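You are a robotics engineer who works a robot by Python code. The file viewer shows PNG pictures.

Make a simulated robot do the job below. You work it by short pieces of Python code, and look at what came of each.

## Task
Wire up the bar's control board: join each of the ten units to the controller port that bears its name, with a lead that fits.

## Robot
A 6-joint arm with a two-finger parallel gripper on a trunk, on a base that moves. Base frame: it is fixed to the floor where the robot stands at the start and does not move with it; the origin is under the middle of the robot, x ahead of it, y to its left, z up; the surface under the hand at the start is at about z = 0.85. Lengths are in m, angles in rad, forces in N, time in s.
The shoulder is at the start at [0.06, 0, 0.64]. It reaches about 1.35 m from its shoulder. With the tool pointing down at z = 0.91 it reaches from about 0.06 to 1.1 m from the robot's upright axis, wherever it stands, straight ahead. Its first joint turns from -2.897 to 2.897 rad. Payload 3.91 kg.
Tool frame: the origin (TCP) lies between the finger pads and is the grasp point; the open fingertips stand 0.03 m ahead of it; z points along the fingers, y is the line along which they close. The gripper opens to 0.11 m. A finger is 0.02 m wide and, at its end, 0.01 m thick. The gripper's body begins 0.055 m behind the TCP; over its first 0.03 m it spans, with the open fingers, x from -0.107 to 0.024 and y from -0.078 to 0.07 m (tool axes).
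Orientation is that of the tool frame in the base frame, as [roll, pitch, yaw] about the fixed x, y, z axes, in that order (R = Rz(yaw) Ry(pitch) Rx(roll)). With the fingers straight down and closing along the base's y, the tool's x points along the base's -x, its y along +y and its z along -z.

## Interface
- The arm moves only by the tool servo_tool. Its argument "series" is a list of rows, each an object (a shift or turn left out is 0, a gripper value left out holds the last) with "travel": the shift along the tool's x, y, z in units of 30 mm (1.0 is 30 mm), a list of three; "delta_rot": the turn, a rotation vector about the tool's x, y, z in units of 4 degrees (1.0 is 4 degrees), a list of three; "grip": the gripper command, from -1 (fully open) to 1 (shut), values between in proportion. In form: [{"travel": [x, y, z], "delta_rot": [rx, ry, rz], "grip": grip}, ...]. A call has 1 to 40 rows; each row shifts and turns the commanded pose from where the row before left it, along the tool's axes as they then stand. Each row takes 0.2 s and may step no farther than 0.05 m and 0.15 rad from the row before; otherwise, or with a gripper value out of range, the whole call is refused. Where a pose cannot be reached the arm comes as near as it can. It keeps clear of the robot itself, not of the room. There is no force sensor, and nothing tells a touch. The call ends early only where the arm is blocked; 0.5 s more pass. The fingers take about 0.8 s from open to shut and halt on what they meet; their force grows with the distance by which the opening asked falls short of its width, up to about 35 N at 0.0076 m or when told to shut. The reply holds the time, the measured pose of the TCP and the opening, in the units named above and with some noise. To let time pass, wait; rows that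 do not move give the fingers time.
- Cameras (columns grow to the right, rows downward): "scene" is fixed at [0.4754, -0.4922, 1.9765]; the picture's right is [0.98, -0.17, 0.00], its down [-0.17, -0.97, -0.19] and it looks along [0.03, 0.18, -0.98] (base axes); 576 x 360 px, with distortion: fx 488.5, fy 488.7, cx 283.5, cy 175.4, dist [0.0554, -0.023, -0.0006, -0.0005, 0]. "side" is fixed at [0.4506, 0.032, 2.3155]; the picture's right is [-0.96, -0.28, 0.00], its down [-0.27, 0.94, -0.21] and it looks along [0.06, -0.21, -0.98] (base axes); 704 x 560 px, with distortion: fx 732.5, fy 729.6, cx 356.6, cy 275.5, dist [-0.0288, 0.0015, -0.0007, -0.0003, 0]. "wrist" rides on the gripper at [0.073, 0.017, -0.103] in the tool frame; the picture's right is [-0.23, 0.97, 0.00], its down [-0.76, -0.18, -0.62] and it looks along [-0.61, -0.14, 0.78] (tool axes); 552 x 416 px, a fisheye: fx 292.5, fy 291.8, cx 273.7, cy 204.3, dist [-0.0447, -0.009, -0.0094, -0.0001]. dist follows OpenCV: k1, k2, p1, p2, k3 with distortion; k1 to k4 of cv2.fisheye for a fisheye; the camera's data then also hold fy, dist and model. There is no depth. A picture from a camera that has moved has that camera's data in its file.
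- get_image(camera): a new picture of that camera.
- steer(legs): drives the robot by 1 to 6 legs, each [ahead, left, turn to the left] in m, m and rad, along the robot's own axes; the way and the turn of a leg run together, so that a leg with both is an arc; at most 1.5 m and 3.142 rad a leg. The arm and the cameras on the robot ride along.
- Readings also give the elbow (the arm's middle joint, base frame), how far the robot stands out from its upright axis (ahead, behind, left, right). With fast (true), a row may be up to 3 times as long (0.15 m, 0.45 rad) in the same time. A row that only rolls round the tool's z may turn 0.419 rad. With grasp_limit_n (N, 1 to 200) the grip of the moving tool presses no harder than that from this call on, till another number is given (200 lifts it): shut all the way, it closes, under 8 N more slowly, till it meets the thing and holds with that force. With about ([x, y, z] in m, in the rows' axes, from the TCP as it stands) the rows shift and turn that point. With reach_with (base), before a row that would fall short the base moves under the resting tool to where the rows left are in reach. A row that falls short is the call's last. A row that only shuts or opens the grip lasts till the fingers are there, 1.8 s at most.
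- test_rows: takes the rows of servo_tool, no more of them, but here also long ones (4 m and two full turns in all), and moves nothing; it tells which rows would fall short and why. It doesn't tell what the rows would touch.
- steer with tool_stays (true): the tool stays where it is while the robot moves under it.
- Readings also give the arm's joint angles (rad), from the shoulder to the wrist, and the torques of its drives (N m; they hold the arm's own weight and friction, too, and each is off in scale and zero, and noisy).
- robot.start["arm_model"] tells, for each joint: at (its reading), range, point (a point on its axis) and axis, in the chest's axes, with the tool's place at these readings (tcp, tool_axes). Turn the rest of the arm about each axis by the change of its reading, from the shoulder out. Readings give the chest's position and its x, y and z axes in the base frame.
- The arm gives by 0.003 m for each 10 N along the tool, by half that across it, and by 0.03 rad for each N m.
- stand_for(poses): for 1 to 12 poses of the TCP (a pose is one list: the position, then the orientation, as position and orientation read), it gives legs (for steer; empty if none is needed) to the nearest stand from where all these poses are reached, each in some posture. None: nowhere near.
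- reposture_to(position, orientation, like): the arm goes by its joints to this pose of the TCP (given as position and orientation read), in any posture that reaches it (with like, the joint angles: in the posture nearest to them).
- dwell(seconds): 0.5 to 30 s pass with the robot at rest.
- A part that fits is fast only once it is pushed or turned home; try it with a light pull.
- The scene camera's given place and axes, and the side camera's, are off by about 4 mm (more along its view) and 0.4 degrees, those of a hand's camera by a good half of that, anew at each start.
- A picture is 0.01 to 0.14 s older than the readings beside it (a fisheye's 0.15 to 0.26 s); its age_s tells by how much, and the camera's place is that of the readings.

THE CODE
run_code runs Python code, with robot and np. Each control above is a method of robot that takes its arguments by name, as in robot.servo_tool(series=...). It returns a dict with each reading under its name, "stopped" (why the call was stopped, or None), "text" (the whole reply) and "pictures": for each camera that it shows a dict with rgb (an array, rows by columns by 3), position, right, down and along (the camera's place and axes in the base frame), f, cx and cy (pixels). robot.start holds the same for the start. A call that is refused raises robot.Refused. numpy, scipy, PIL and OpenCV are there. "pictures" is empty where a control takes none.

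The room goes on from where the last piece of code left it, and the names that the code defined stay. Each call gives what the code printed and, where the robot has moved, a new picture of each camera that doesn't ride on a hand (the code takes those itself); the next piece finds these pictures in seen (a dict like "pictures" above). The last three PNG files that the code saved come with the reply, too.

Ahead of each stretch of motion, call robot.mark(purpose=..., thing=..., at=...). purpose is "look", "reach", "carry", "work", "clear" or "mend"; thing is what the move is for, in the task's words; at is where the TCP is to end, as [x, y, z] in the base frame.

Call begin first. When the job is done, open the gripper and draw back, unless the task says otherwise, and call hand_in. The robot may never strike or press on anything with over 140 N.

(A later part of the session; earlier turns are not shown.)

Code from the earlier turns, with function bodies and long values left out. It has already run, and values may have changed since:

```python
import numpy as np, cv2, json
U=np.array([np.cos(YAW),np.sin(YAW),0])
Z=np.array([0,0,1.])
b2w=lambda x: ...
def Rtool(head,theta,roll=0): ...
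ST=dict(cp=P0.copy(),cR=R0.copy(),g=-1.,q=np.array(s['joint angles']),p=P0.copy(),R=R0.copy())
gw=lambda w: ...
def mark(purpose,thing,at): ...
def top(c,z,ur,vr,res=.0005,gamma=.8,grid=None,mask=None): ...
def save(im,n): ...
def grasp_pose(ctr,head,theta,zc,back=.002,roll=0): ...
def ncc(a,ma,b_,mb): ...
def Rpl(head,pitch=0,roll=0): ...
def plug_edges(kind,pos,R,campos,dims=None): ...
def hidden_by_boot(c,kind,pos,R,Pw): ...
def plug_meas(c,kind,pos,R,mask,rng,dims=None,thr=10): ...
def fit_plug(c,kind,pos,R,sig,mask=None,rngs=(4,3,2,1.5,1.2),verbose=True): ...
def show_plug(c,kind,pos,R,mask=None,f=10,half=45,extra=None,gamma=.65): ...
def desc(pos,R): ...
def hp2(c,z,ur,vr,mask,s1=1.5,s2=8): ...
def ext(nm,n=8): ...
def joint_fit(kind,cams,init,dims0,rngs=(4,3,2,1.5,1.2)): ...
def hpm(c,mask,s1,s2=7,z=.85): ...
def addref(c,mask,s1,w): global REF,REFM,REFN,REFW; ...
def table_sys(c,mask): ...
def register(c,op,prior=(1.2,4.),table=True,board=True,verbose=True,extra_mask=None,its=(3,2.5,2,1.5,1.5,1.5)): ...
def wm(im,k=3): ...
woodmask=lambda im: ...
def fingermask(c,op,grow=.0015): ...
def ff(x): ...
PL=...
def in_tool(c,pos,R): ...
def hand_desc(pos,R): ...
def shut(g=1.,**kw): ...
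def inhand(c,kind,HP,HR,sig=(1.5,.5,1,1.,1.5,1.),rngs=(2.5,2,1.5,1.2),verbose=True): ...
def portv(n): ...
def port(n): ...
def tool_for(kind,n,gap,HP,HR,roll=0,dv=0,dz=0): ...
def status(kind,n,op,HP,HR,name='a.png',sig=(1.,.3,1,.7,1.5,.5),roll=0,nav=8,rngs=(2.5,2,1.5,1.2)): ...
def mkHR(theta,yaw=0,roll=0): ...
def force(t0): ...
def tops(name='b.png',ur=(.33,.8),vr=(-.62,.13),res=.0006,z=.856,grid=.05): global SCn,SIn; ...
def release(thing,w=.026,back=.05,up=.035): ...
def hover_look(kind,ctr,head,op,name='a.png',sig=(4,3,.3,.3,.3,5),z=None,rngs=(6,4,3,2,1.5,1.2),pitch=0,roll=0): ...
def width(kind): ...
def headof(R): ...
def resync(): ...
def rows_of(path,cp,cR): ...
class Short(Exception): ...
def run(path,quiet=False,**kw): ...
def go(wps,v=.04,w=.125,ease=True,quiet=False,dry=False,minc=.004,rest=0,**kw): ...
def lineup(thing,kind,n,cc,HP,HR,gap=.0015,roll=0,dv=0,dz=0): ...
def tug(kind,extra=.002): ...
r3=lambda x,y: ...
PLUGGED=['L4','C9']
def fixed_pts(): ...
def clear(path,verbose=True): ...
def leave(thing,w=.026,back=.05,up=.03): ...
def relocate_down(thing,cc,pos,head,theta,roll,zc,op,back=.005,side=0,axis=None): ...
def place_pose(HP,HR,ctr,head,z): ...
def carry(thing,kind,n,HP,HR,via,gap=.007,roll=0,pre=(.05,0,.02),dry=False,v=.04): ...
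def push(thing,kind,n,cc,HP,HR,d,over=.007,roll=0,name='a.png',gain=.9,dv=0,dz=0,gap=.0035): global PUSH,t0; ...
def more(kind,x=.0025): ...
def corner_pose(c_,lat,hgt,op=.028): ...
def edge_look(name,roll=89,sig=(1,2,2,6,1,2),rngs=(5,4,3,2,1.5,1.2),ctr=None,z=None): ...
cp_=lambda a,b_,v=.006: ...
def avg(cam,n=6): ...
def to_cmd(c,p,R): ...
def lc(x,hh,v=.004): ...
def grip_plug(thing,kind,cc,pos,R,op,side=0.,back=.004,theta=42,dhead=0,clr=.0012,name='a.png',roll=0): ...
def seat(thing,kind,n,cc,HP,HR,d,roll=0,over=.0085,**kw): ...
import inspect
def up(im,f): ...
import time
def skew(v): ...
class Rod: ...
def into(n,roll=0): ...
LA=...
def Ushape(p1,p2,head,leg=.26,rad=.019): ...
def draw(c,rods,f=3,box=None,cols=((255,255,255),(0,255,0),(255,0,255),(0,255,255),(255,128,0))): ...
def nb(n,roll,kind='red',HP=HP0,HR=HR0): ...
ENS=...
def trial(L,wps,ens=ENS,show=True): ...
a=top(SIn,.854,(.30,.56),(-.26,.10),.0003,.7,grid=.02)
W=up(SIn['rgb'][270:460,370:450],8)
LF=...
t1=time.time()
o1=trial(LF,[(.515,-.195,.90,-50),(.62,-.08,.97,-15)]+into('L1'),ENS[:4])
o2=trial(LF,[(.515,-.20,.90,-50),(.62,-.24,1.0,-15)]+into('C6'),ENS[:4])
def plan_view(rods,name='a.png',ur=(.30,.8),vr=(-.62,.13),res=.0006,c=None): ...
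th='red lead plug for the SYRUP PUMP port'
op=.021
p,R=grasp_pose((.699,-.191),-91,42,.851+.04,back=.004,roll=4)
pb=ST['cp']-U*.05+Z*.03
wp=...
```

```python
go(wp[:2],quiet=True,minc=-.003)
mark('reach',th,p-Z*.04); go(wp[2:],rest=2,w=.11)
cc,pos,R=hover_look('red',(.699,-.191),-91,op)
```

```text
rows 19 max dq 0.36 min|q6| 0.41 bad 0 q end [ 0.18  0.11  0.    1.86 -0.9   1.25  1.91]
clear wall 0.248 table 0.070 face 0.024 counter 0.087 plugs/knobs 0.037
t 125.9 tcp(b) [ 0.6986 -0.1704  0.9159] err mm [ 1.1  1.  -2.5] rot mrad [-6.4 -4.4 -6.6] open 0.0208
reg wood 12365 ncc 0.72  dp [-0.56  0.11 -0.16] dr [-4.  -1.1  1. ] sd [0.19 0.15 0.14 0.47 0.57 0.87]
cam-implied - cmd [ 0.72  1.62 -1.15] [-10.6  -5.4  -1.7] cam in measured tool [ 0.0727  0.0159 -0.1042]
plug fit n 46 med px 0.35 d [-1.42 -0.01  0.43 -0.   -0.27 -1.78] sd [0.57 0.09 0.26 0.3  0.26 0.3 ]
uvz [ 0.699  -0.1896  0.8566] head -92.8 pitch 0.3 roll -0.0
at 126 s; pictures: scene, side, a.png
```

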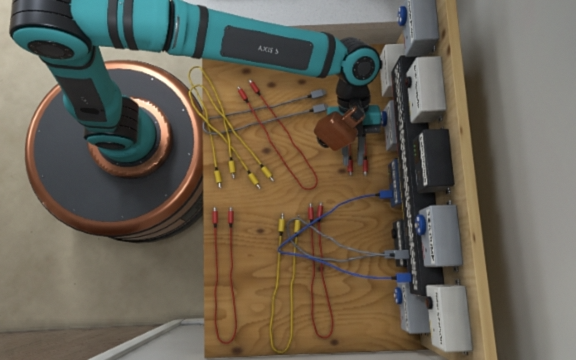

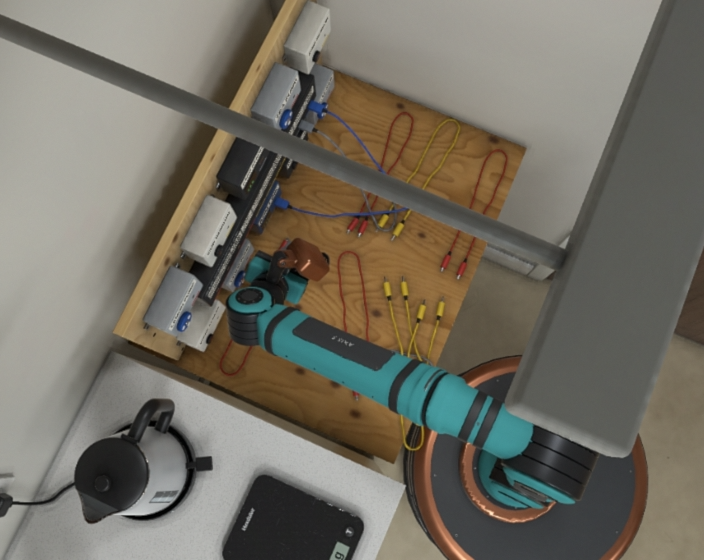

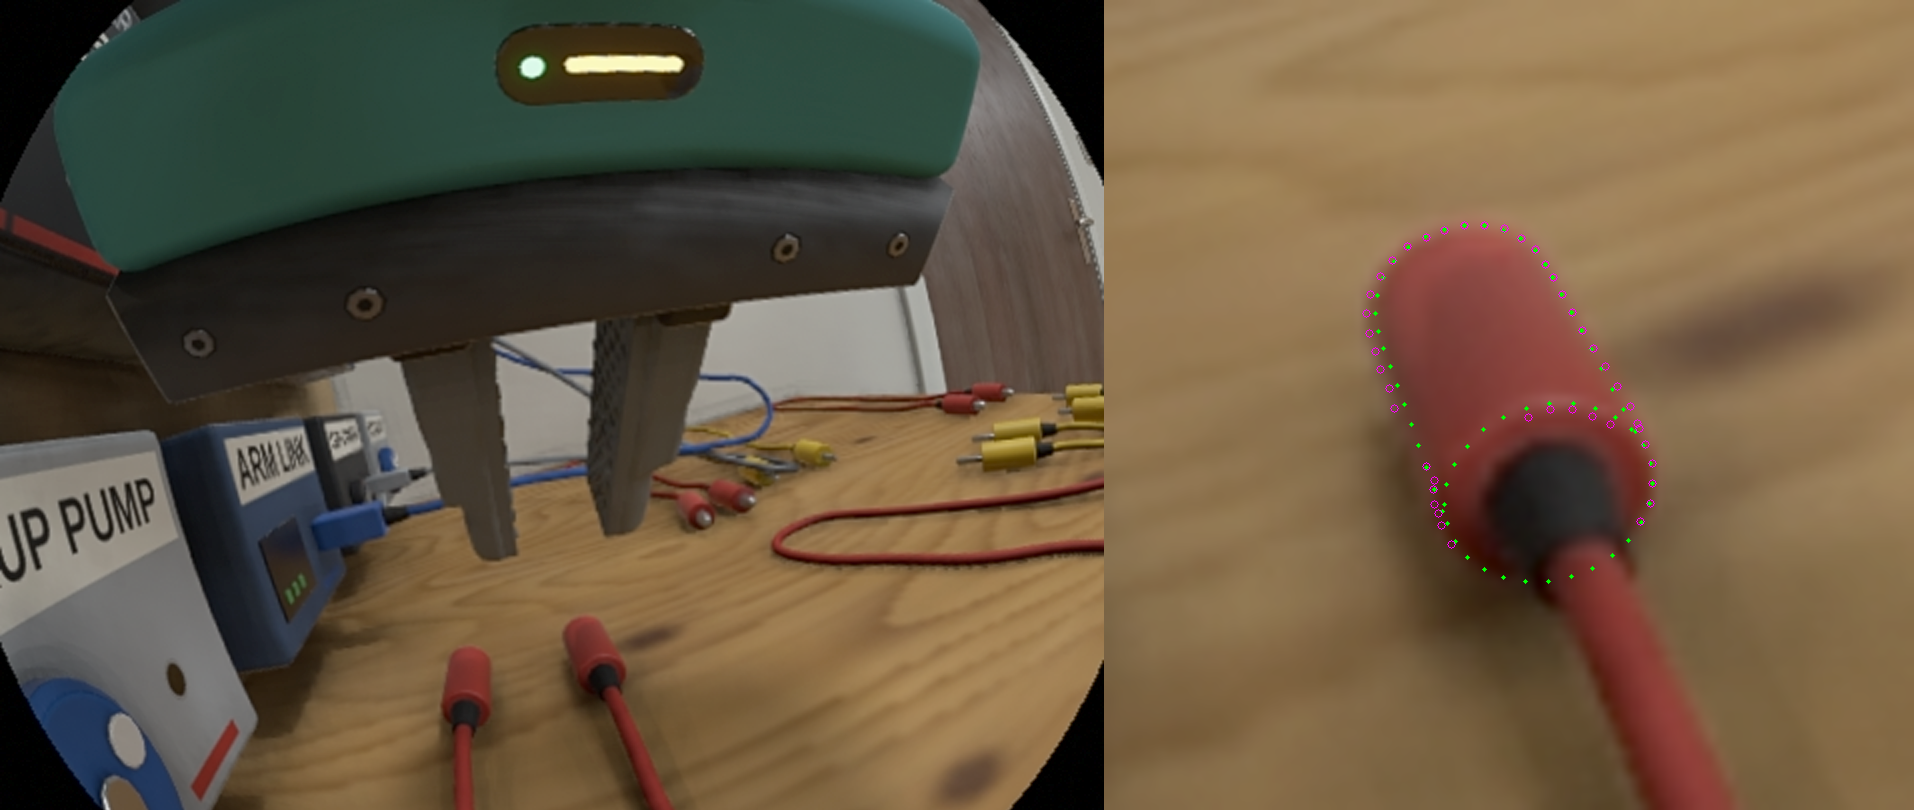

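```python
SCn=ext('scene'); SIn=ext('side')
a=top(SCn,1.08,(.55,.85),(-.25,.15),.0005,.6,grid=.05); b_=top(SIn,1.08,(.55,.85),(-.25,.15),.0005,.6,grid=.05); save(np.hstack([a,b_]),'a.png')
print(robot.start['arm_model'])
```

```text
{'at': [0.35151, -0.06807, 0.0, 1.775, 0.0, 1.43222, -0.35168], 'range': [[-2.86234, 2.86234], [-1.46608, 2.05949], [0.0, 0.0], [0.03491, 2.56563], [-2.86234, 2.86234], [-2.00713, 2.00713], [-3.00197, 3.00197]], 'point': [[-0.0013, 0.0003, -0.1493], [-0.0017, 0.0004, 0.0007], [-0.0135, 0.0047, 0.1781], [0.0023, -0.0013, 0.5953], [0.171, -0.0631, 0.6178], [0.5172, -0.1901, 0.5682], [0.5176, -0.1902, 0.4982]], 'axis': [[0.0026, -0.0006, -1.0], [0.3443, 0.9389, 0.0003], [0.0, 0.0, 0.0], [0.3443, 0.9389, 0.0003], [0.9305, -0.3412, -0.1332], [0.3443, 0.9389, 0.0003], [0.0048, -0.0014, -1.0]], 'slides': [False, False, False, False, False, False, False], 'tcp': [0.5182, -0.1904, 0.3632], 'tool_axes': [[-1.0, -0.0001, -0.0048], [-0.0001, 1.0, -0.0014], [0.0048, -0.0014, -1.0]]}
at 126 s; pictures: a.png
```

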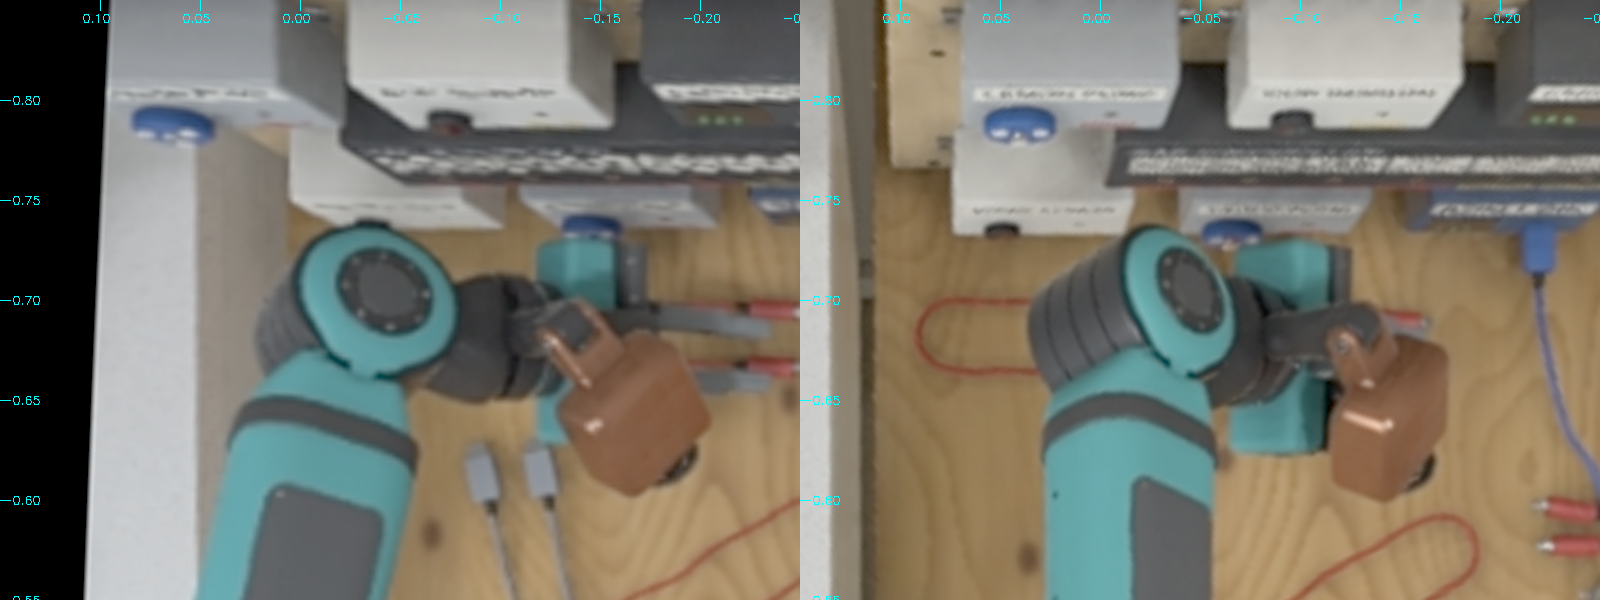

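```python
HP0,HR0=grip_plug(th,'red',cc,pos,R,op,back=.004,dhead=.7,clr=.0013,roll=1,name='a.png')
```

```text
opening 0.0113 t 127.9 None
plug fit n 22 med px 0.16 d [ 0.23  0.03  1.   -0.    0.49 -0.16] sd [0.86 0.13 0.19 0.5  0.29 0.26]
in hand: ctr [ 2.93  0.03 29.32]  theta 41.81 yaw -0.16
expected [ 3.8  0.  29.8]
at 128 s; pictures: scene, side, a.png
```

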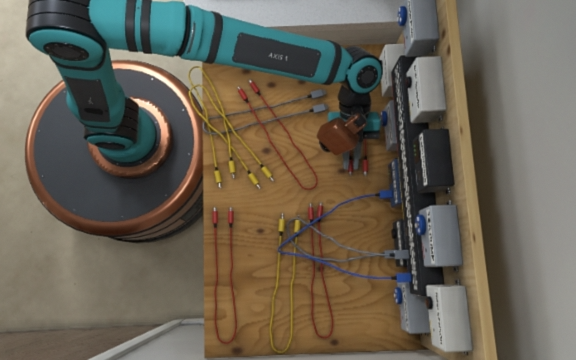

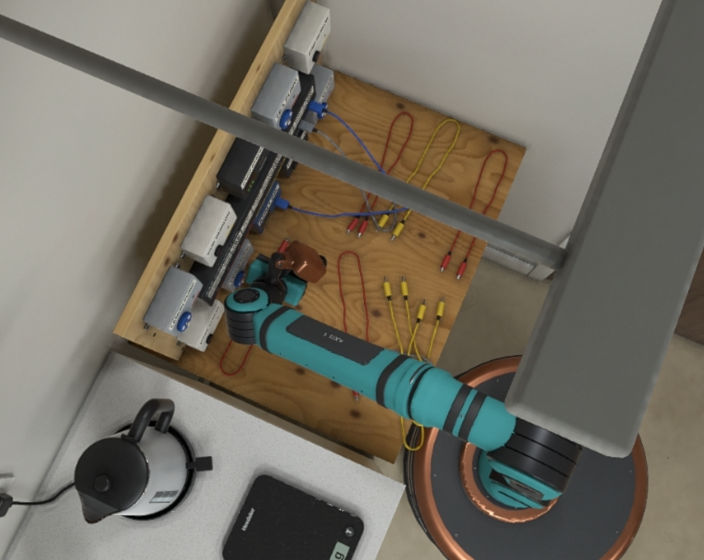

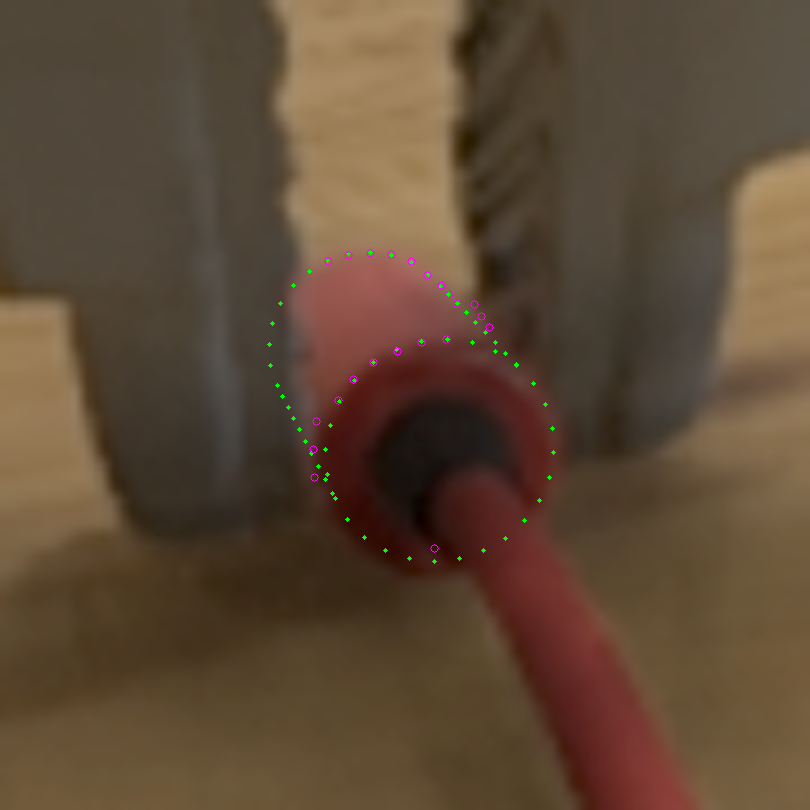

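```python
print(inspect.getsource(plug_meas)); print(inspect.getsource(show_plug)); 
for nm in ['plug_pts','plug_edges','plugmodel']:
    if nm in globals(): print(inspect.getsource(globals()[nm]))
cin=avg('wrist',16); ims=[]
for r_ in(.0063,.0065,.0068):
    PL['red']['r']=r_
    p_,R_=fit_plug(cc,'red',b2w([.699,-.19,.8502+r_]),Rpl(-92.5),(4,3,.3,.3,.3,5),None,(4,3,2,1.5,1.2)); print(desc(p_,R_))
    a,b_,im=inhand(cin,'red',np.array([.0038,0,.0298]),mkHR(42.3),(1.,.2,1.2,.5,.7,.3),rngs=(4,3,2,1.5,1.2)); ims.append(np.vstack([im[150:650,150:650],show_plug(cc,'red',p_,R_,None,f=9,half=45)[150:650,150:650]]))
save(np.hstack(ims),'a.png')
```

```text
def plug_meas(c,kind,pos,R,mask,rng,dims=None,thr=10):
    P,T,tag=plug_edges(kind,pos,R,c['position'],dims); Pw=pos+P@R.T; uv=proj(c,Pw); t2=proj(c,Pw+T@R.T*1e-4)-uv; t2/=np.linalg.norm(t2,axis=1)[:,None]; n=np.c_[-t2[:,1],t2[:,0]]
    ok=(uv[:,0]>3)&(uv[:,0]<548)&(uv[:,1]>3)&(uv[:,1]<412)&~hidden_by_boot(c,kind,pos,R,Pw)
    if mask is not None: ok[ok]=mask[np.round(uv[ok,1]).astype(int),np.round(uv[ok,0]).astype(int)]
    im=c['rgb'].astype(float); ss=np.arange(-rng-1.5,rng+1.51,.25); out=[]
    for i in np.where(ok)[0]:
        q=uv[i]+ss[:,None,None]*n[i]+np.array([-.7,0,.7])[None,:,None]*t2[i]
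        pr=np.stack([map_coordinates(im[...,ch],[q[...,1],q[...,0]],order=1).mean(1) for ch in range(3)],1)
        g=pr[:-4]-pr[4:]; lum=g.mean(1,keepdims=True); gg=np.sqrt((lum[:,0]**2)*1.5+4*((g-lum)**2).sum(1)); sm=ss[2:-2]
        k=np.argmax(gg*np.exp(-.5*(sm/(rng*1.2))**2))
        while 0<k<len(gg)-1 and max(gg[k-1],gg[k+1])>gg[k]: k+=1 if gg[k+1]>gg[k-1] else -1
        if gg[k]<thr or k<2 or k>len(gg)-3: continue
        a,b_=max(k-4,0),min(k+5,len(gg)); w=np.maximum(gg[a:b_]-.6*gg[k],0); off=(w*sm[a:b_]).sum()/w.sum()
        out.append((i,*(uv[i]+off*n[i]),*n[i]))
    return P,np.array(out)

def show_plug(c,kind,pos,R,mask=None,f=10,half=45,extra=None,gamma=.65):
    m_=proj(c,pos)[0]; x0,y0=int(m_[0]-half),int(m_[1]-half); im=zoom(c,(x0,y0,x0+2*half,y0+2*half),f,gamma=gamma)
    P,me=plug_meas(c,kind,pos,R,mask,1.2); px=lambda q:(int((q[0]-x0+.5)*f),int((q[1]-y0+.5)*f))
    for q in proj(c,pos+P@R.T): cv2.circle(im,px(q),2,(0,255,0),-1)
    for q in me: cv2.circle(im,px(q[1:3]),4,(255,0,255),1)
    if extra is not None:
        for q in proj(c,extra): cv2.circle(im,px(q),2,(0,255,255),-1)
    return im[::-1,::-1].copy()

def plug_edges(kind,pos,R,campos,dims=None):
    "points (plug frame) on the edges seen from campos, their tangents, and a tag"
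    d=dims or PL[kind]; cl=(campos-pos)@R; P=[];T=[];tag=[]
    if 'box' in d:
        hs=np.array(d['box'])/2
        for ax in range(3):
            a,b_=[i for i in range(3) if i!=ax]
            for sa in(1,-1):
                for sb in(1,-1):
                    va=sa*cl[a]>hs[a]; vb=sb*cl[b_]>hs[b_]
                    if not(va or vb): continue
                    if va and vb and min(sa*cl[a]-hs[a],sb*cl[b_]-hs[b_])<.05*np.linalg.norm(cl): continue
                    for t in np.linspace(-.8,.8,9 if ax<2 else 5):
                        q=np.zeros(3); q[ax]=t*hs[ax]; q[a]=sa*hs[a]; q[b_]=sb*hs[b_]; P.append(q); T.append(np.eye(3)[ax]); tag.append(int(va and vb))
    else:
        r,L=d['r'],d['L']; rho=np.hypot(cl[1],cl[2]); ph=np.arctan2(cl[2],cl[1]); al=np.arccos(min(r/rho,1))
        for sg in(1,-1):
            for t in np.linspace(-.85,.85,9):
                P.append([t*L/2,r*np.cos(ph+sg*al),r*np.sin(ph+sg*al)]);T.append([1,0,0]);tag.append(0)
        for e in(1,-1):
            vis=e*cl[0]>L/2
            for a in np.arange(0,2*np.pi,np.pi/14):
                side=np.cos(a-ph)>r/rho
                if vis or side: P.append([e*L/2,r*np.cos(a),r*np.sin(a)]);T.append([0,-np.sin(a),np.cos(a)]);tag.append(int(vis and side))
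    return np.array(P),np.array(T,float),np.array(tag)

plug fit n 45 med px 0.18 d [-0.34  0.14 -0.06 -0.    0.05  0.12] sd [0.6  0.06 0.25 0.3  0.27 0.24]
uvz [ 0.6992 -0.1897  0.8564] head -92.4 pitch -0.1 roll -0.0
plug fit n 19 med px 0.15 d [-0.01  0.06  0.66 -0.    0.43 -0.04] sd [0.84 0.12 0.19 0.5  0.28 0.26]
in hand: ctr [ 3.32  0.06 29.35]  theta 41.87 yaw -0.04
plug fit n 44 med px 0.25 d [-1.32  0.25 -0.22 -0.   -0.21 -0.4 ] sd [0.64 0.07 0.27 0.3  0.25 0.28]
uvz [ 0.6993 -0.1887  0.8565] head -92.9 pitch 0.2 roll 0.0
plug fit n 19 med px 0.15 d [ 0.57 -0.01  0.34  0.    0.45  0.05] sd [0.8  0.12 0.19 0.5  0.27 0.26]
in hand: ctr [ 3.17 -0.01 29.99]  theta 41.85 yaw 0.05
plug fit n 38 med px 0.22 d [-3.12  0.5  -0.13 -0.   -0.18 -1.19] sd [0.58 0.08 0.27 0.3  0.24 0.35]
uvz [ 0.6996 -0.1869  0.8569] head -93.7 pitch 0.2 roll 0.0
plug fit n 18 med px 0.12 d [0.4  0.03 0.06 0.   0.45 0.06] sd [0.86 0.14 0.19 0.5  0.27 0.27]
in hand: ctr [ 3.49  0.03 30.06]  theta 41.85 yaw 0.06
at 128 s; pictures: a.png
```

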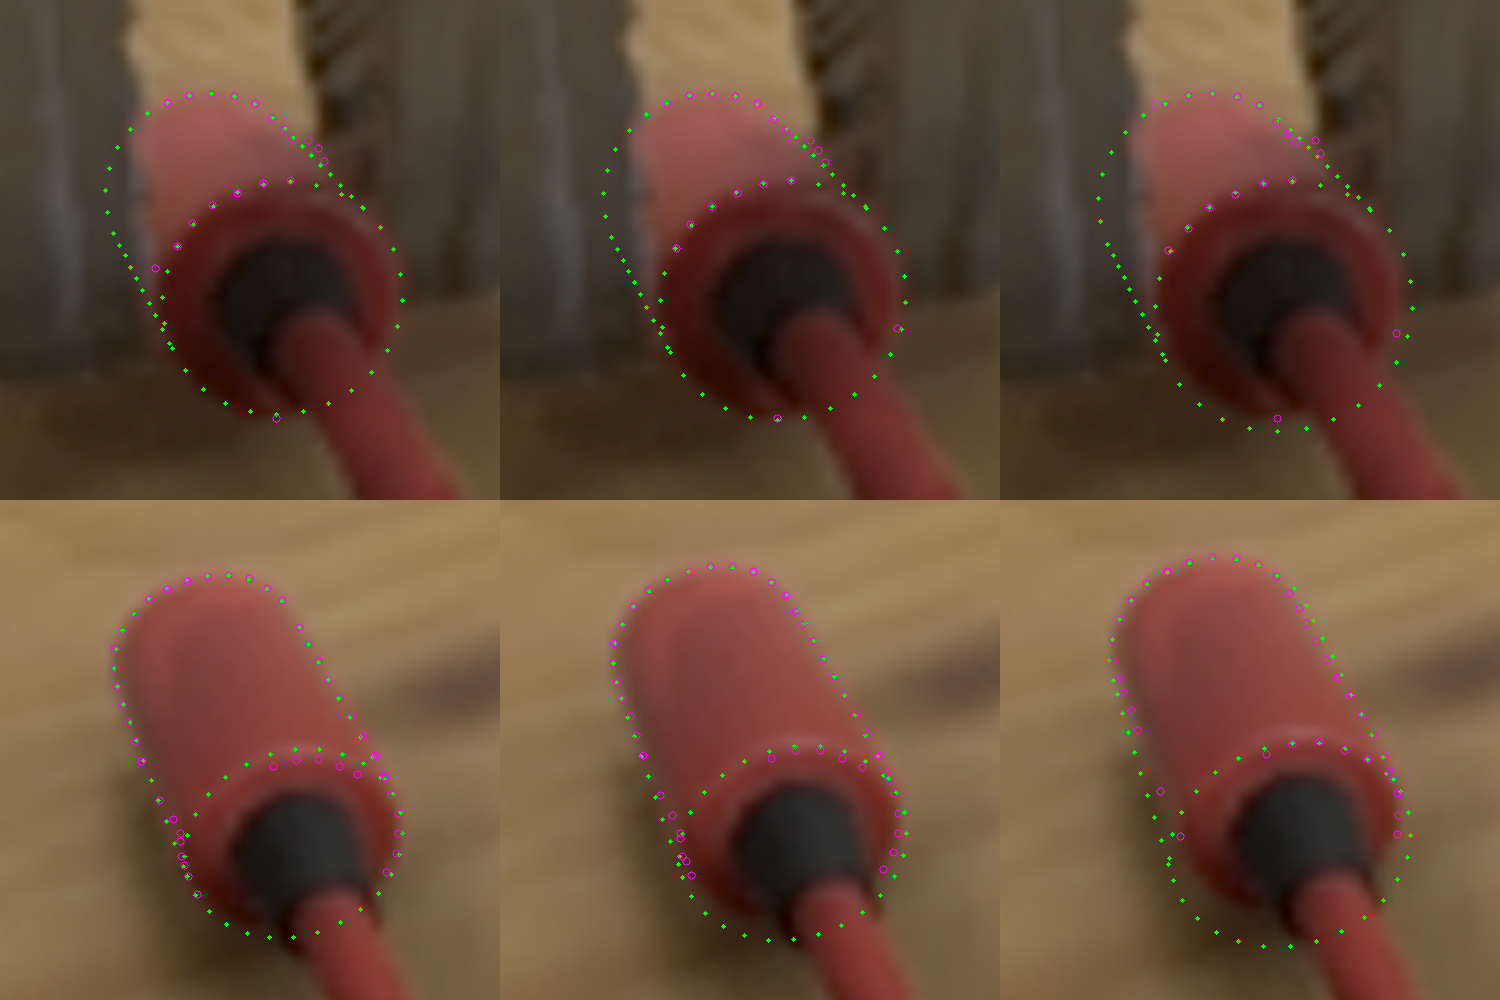

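```python
PL['red']['r']=.0064; PL['yellow']['r']=.0064
HP0,HR0,_=inhand(cin,'red',np.array([.0038,0,.0298]),mkHR(42.3),(1.,.2,1.2,.5,.7,.3),rngs=(4,3,2,1.5,1.2))
E4=[ENS[0],ENS[2],ENS[3],ENS[4],dict(Lg=.1,Wp=.3,mu=.4)]
o1=trial(LA,[(.685,-.191,.91,-85),(.65,-.12,1.02,-30)]+into('C1'),E4)
o2=trial(LA,[(.68,-.191,.92,-80),(.60,-.13,1.13,-25)]+into('C1'),E4)
plan_view(o1[:4]+o2[:4])
```

```text
plug fit n 20 med px 0.11 d [ 0.31  0.05  0.49 -0.    0.42 -0.02] sd [0.74 0.12 0.18 0.5  0.27 0.25]
in hand: ctr [ 3.23  0.05 29.7 ]  theta 41.88 yaw -0.02
0.740 -0.190 z0.856 h-75 ; 0.742 -0.187 z0.856 h-65 ; 0.735 -0.186 z0.855 h-63 ; 0.733 -0.164 z0.856 h-61 ; 0.740 -0.189 z0.856 h-70  tip [0.59 0.05 0.85]
0.758 -0.191 z0.856 h-43 ; 0.754 -0.188 z0.856 h-42 ; 0.750 -0.189 z0.855 h-46 ; 0.738 -0.185 z0.856 h-55 ; 0.757 -0.187 z0.856 h-39  tip [ 0.53 -0.03  0.85]
at 128 s; pictures: a.png
```

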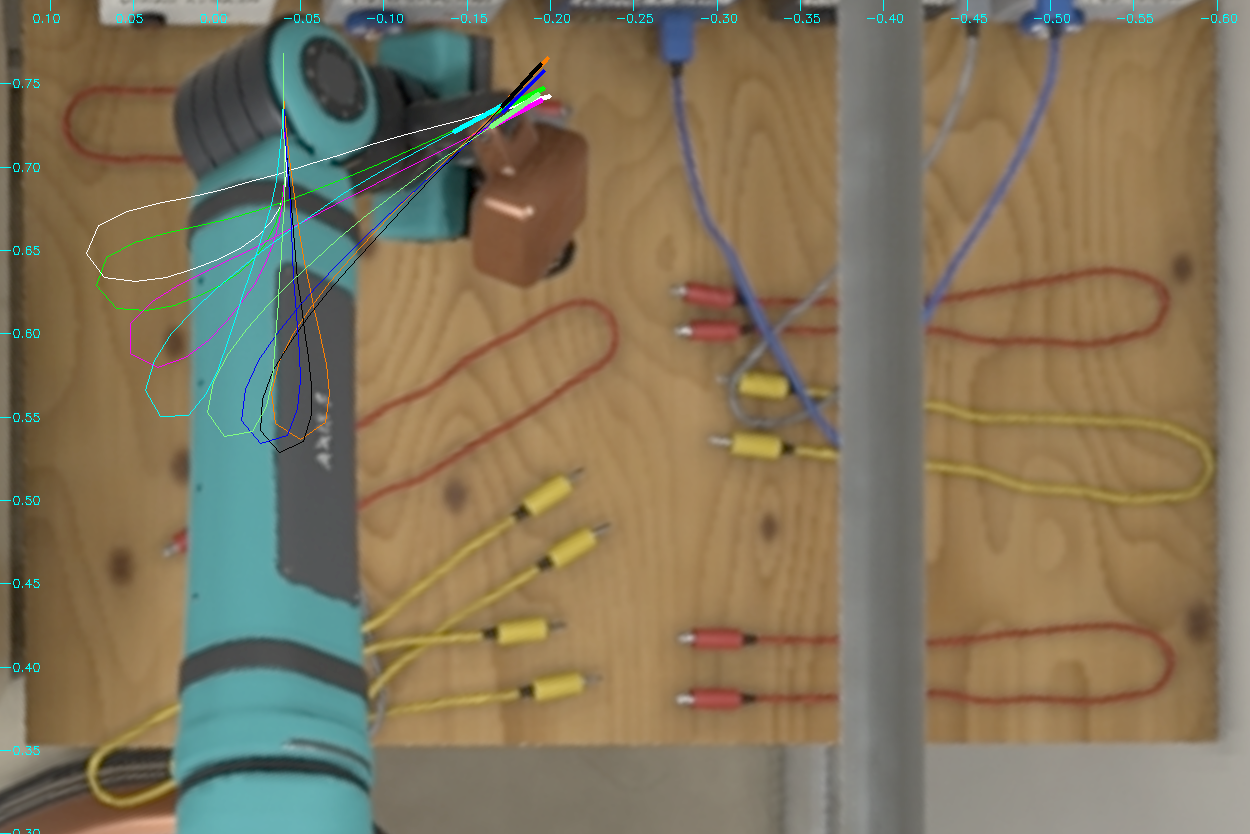

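```python
def tp(u,v,z,head,roll=0,pitch=0,vm=None):
    R=Rpl(head,pitch,roll)@HR0.T; p=b2w([u,v,z])-R@HP0
    return (p,R,None) if vm is None else (p,R,None,vm)
via=[tp(.683,-.191,.915,-85),tp(.635,-.125,1.045,-30)]
carry(th,'red','C1',HP0,HR0,via,gap=.007,dry=True,v=.035)
```

```text
rows 21 max dq 0.21 min|q6| 0.51 bad 0 q end [ 0.23 -0.11  0.    1.91  0.14  0.51 -0.19]
clear wall 0.416 table 0.035 face 0.014 counter 0.087 plugs/knobs 0.015
every row is in reach
at 128 s; pictures: scene, side
```

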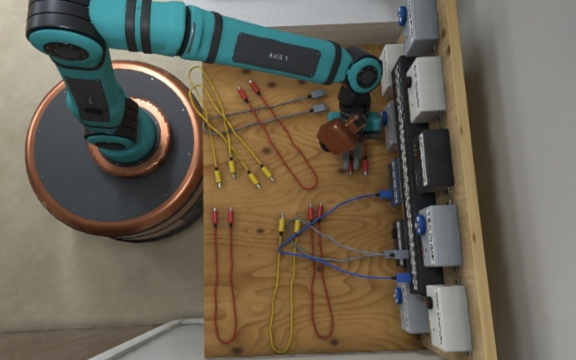

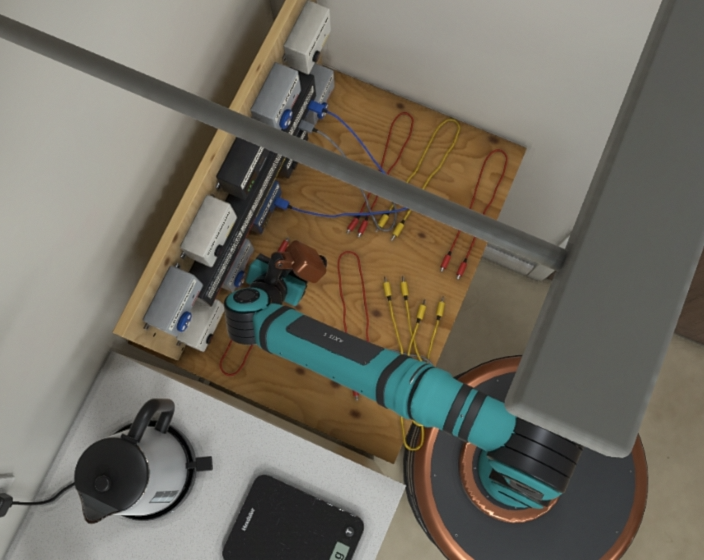

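```python
carry(th,'red','C1',HP0,HR0,via,gap=.007,v=.035)
SG=(.5,.2,.7,.4,.7,.3)
cc,HP,HR,d=status('red','C1',width('red'),HP0,HR0,sig=SG); tops('b.png',ur=(.45,.8),vr=(-.35,.13),res=.0005)
```

```text
rows 21 max dq 0.21 min|q6| 0.51 bad 0 q end [ 0.23 -0.11  0.    1.91  0.14  0.51 -0.19]
clear wall 0.416 table 0.035 face 0.014 counter 0.087 plugs/knobs 0.015
t 132.2 tcp(b) [ 0.733  -0.0389  1.0162] err mm [ 0.5  1.7 -2. ] rot mrad [-3.1 -5.2 -2.4] open 0.0113
reg edges 424 med 0.048  dp [-0.12 -0.48  0.14] dr [-0.3 -0.6 -0.6] sd [0.16 0.09 0.16 0.21 0.89 0.62]
plug fit n 20 med px 0.14 d [-0.08  0.04 -0.06  0.   -0.08 -0.15] sd [0.46 0.11 0.14 0.4  0.33 0.27]
in hand: ctr [ 3.33  0.09 29.68]  theta 41.96 yaw -0.16
tip - port mm [-4.77  1.65 -2.54] | uvz [ 0.7537 -0.0383  0.9922] head -0.2 pitch 0.6 roll -0.2
cam-implied - cmd [ 1.12  2.28 -3.88] [-2.7 -8.3 -1. ] cam in measured tool [ 0.0742  0.0173 -0.1011]
at 134 s; pictures: scene, side, a.png, b.png
```

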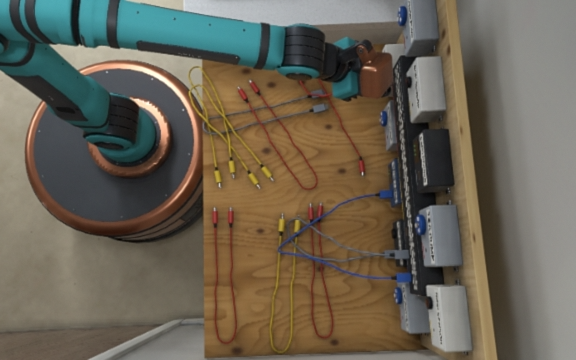

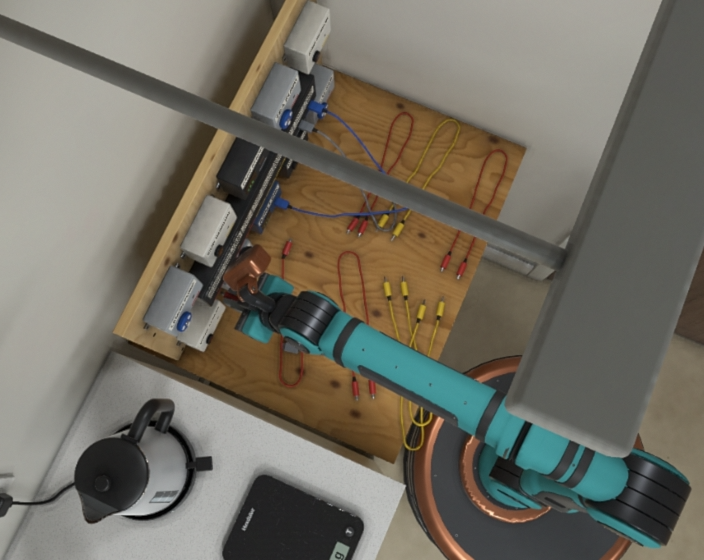

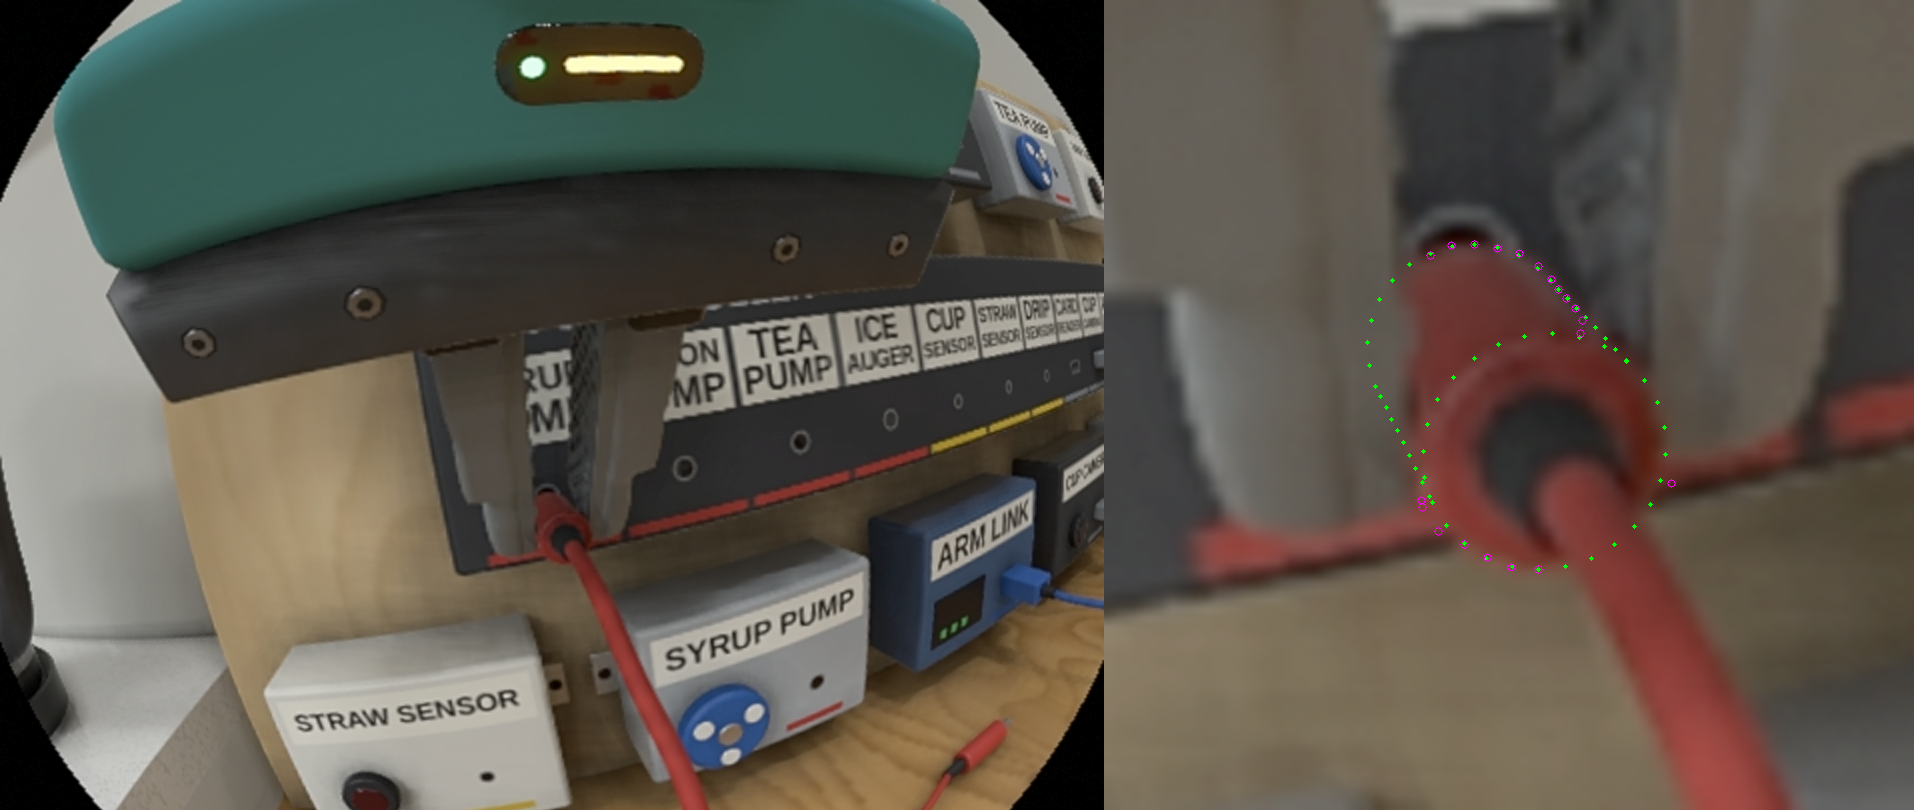

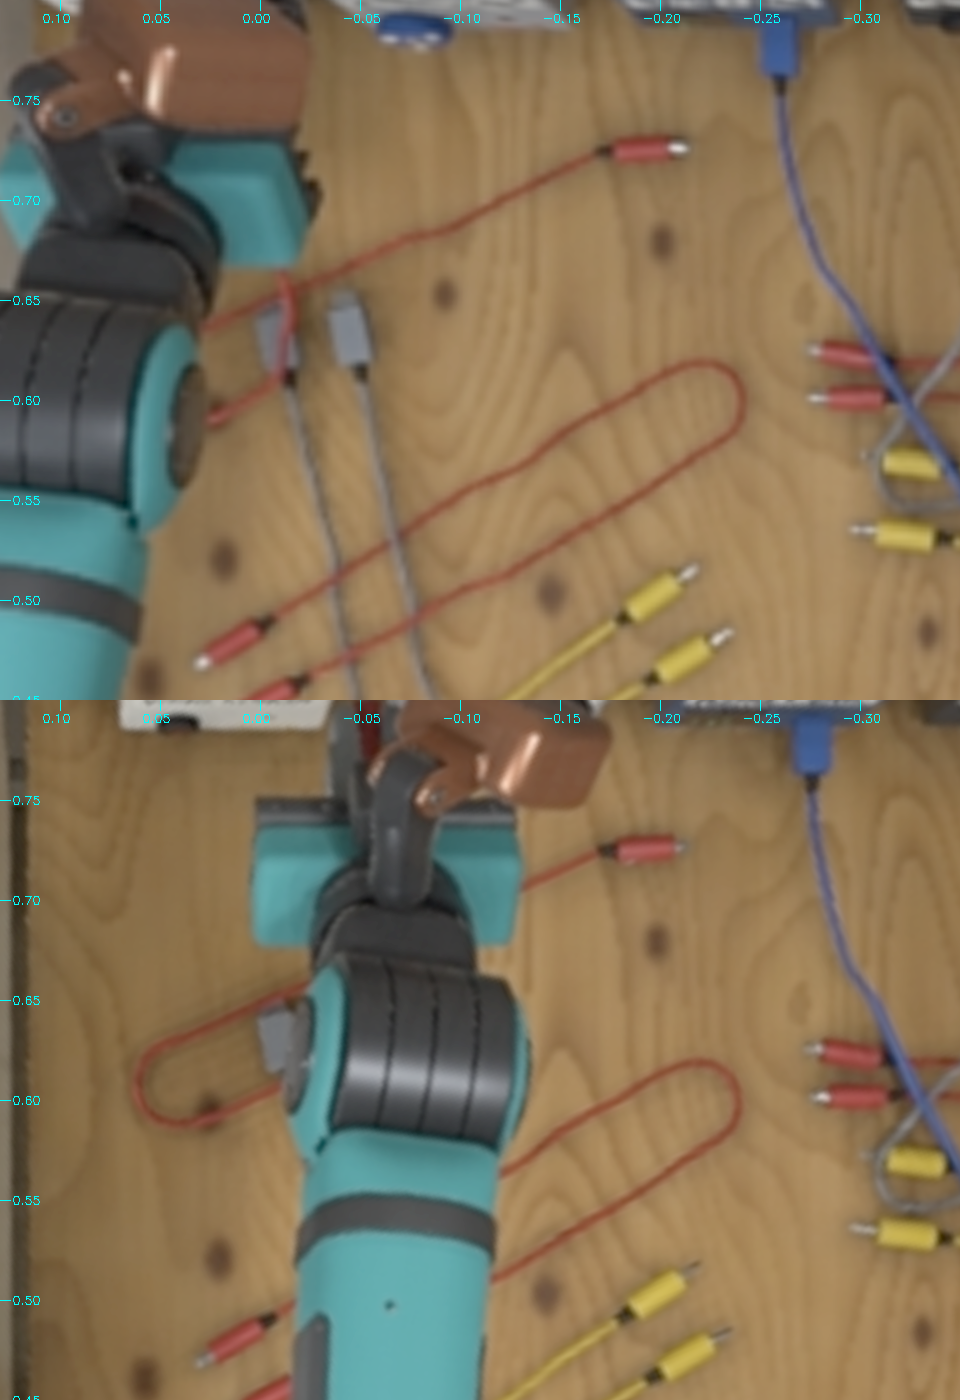

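```python
lineup(th,'red','C1',cc,HP,HR,gap=.002)
cc,HP,HR,d=status('red','C1',width('red'),HP0,HR0,sig=SG)
```

```text
reg edges 422 med 0.050  dp [ 0.86  0.7  -1.91] dr [-1.1  0.1 -0.4] sd [0.17 0.09 0.14 0.21 0.88 0.64]
plug fit n 19 med px 0.16 d [ 0.01  0.09 -0.14  0.   -0.34 -0.15] sd [0.46 0.1  0.13 0.4  0.33 0.25]
in hand: ctr [ 3.33  0.14 29.8 ]  theta 42.22 yaw -0.17
tip - port mm [-1.59 -0.49  0.22] | uvz [ 0.7569 -0.0404  0.9951] head -0.2 pitch 0.2 roll -0.1
cam-implied - cmd [ 1.46  1.94 -3.67] [-4.9 -8.  -4.7] cam in measured tool [ 0.0734  0.0184 -0.1018]
at 135 s; pictures: scene, side, a.png
```

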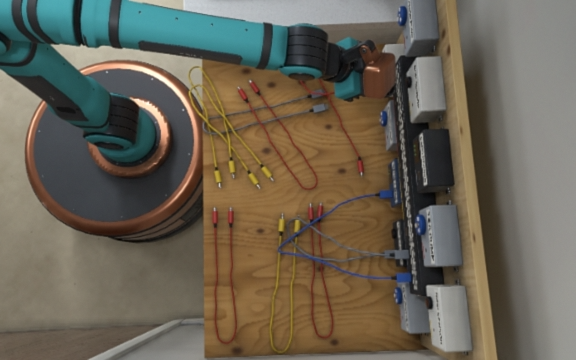

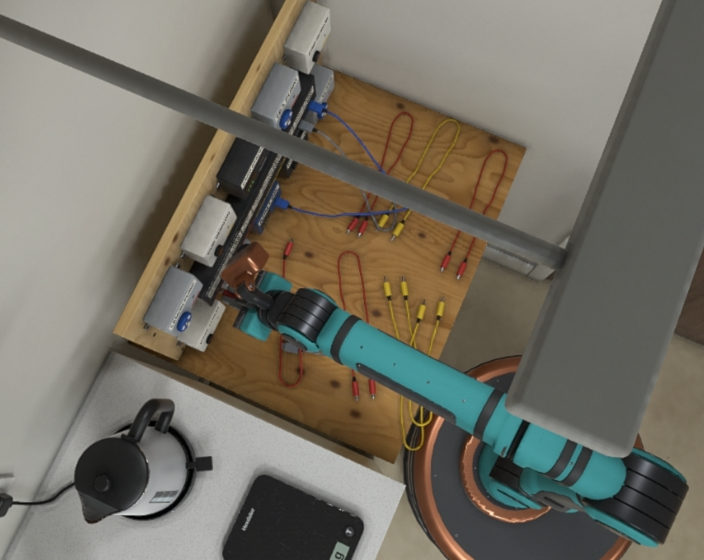

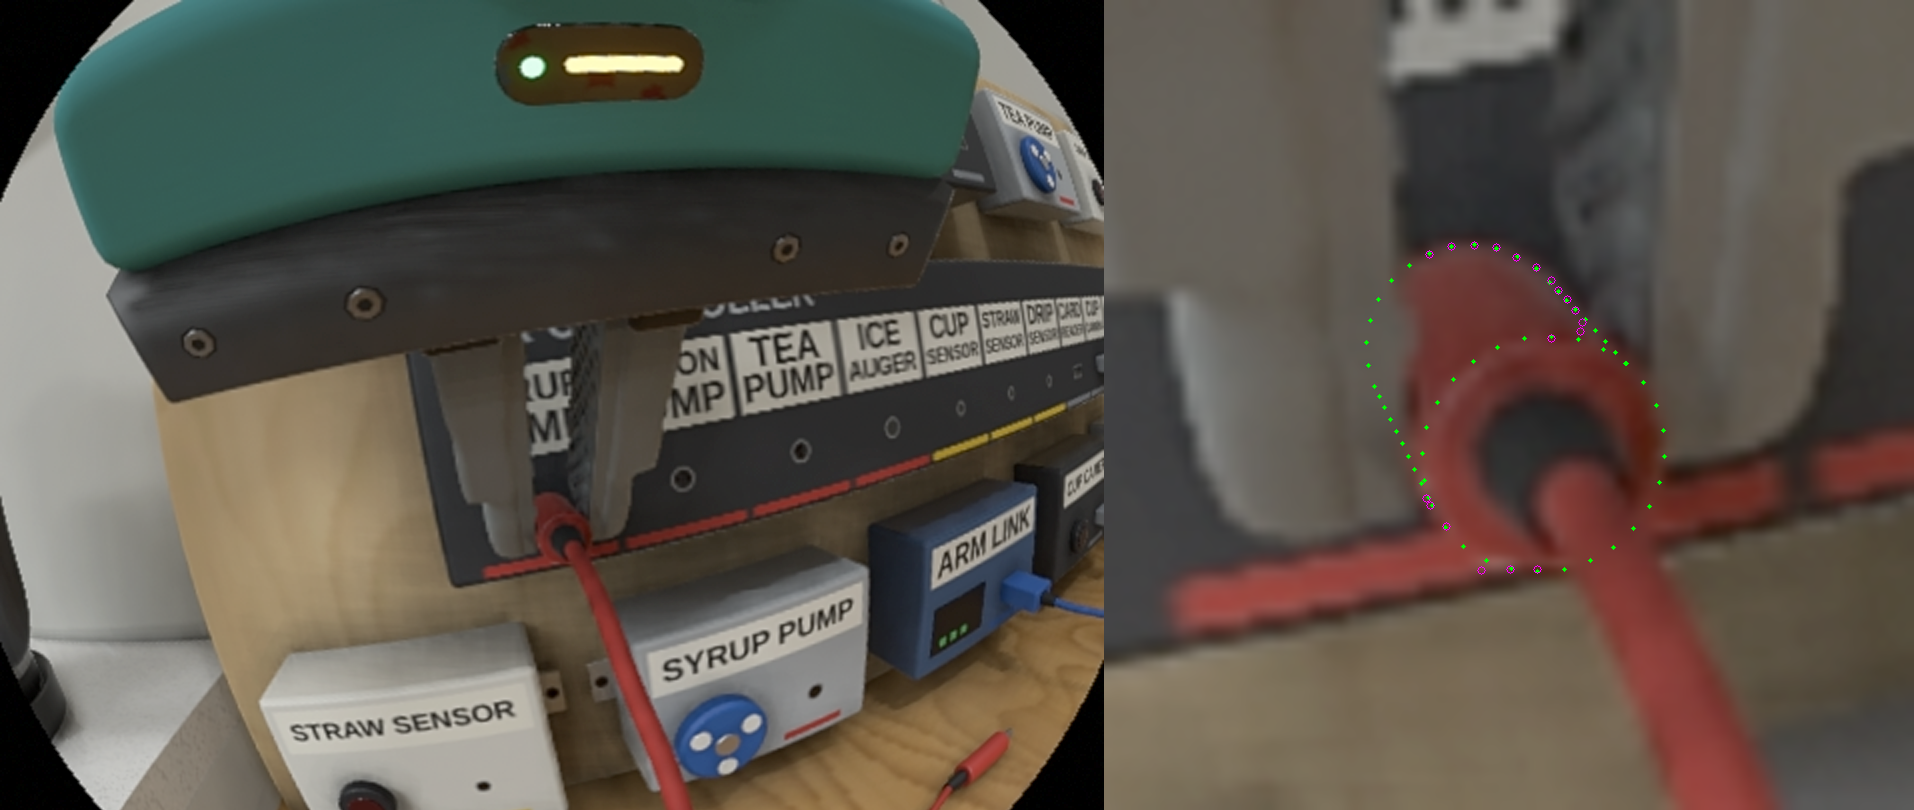

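```python
ok=seat(th,'red','C1',cc,HP,HR,d,over=.008,gain=.6); print(ok)
```

```text
reg edges 397 med 0.054  dp [ 0.83 -0.66 -1.59] dr [ 1.1 -1.   1. ] sd [0.18 0.09 0.12 0.23 0.85 0.73]
plug fit n 23 med px 0.15 d [-0.05  0.04 -0.07  0.   -0.26 -0.17] sd [0.38 0.08 0.1  0.4  0.25 0.24]
in hand: ctr [ 3.42  0.18 29.81]  theta 42.48 yaw -0.34
tip - port mm [11.08 -0.06 -0.4 ] | uvz [ 0.7696 -0.0402  0.995 ] head 0.2 pitch -0.9 roll -0.0
cam-implied - cmd [-4.45  1.76 -3.27] [-5.4 11.7  1.8] cam in measured tool [ 0.0733  0.0167 -0.101 ]
body front to face mm -1.6  lag mm 5.9 force [12.9 -0.8  3.9]
not yet proven home
False
at 138 s; pictures: scene, side, a.png
```

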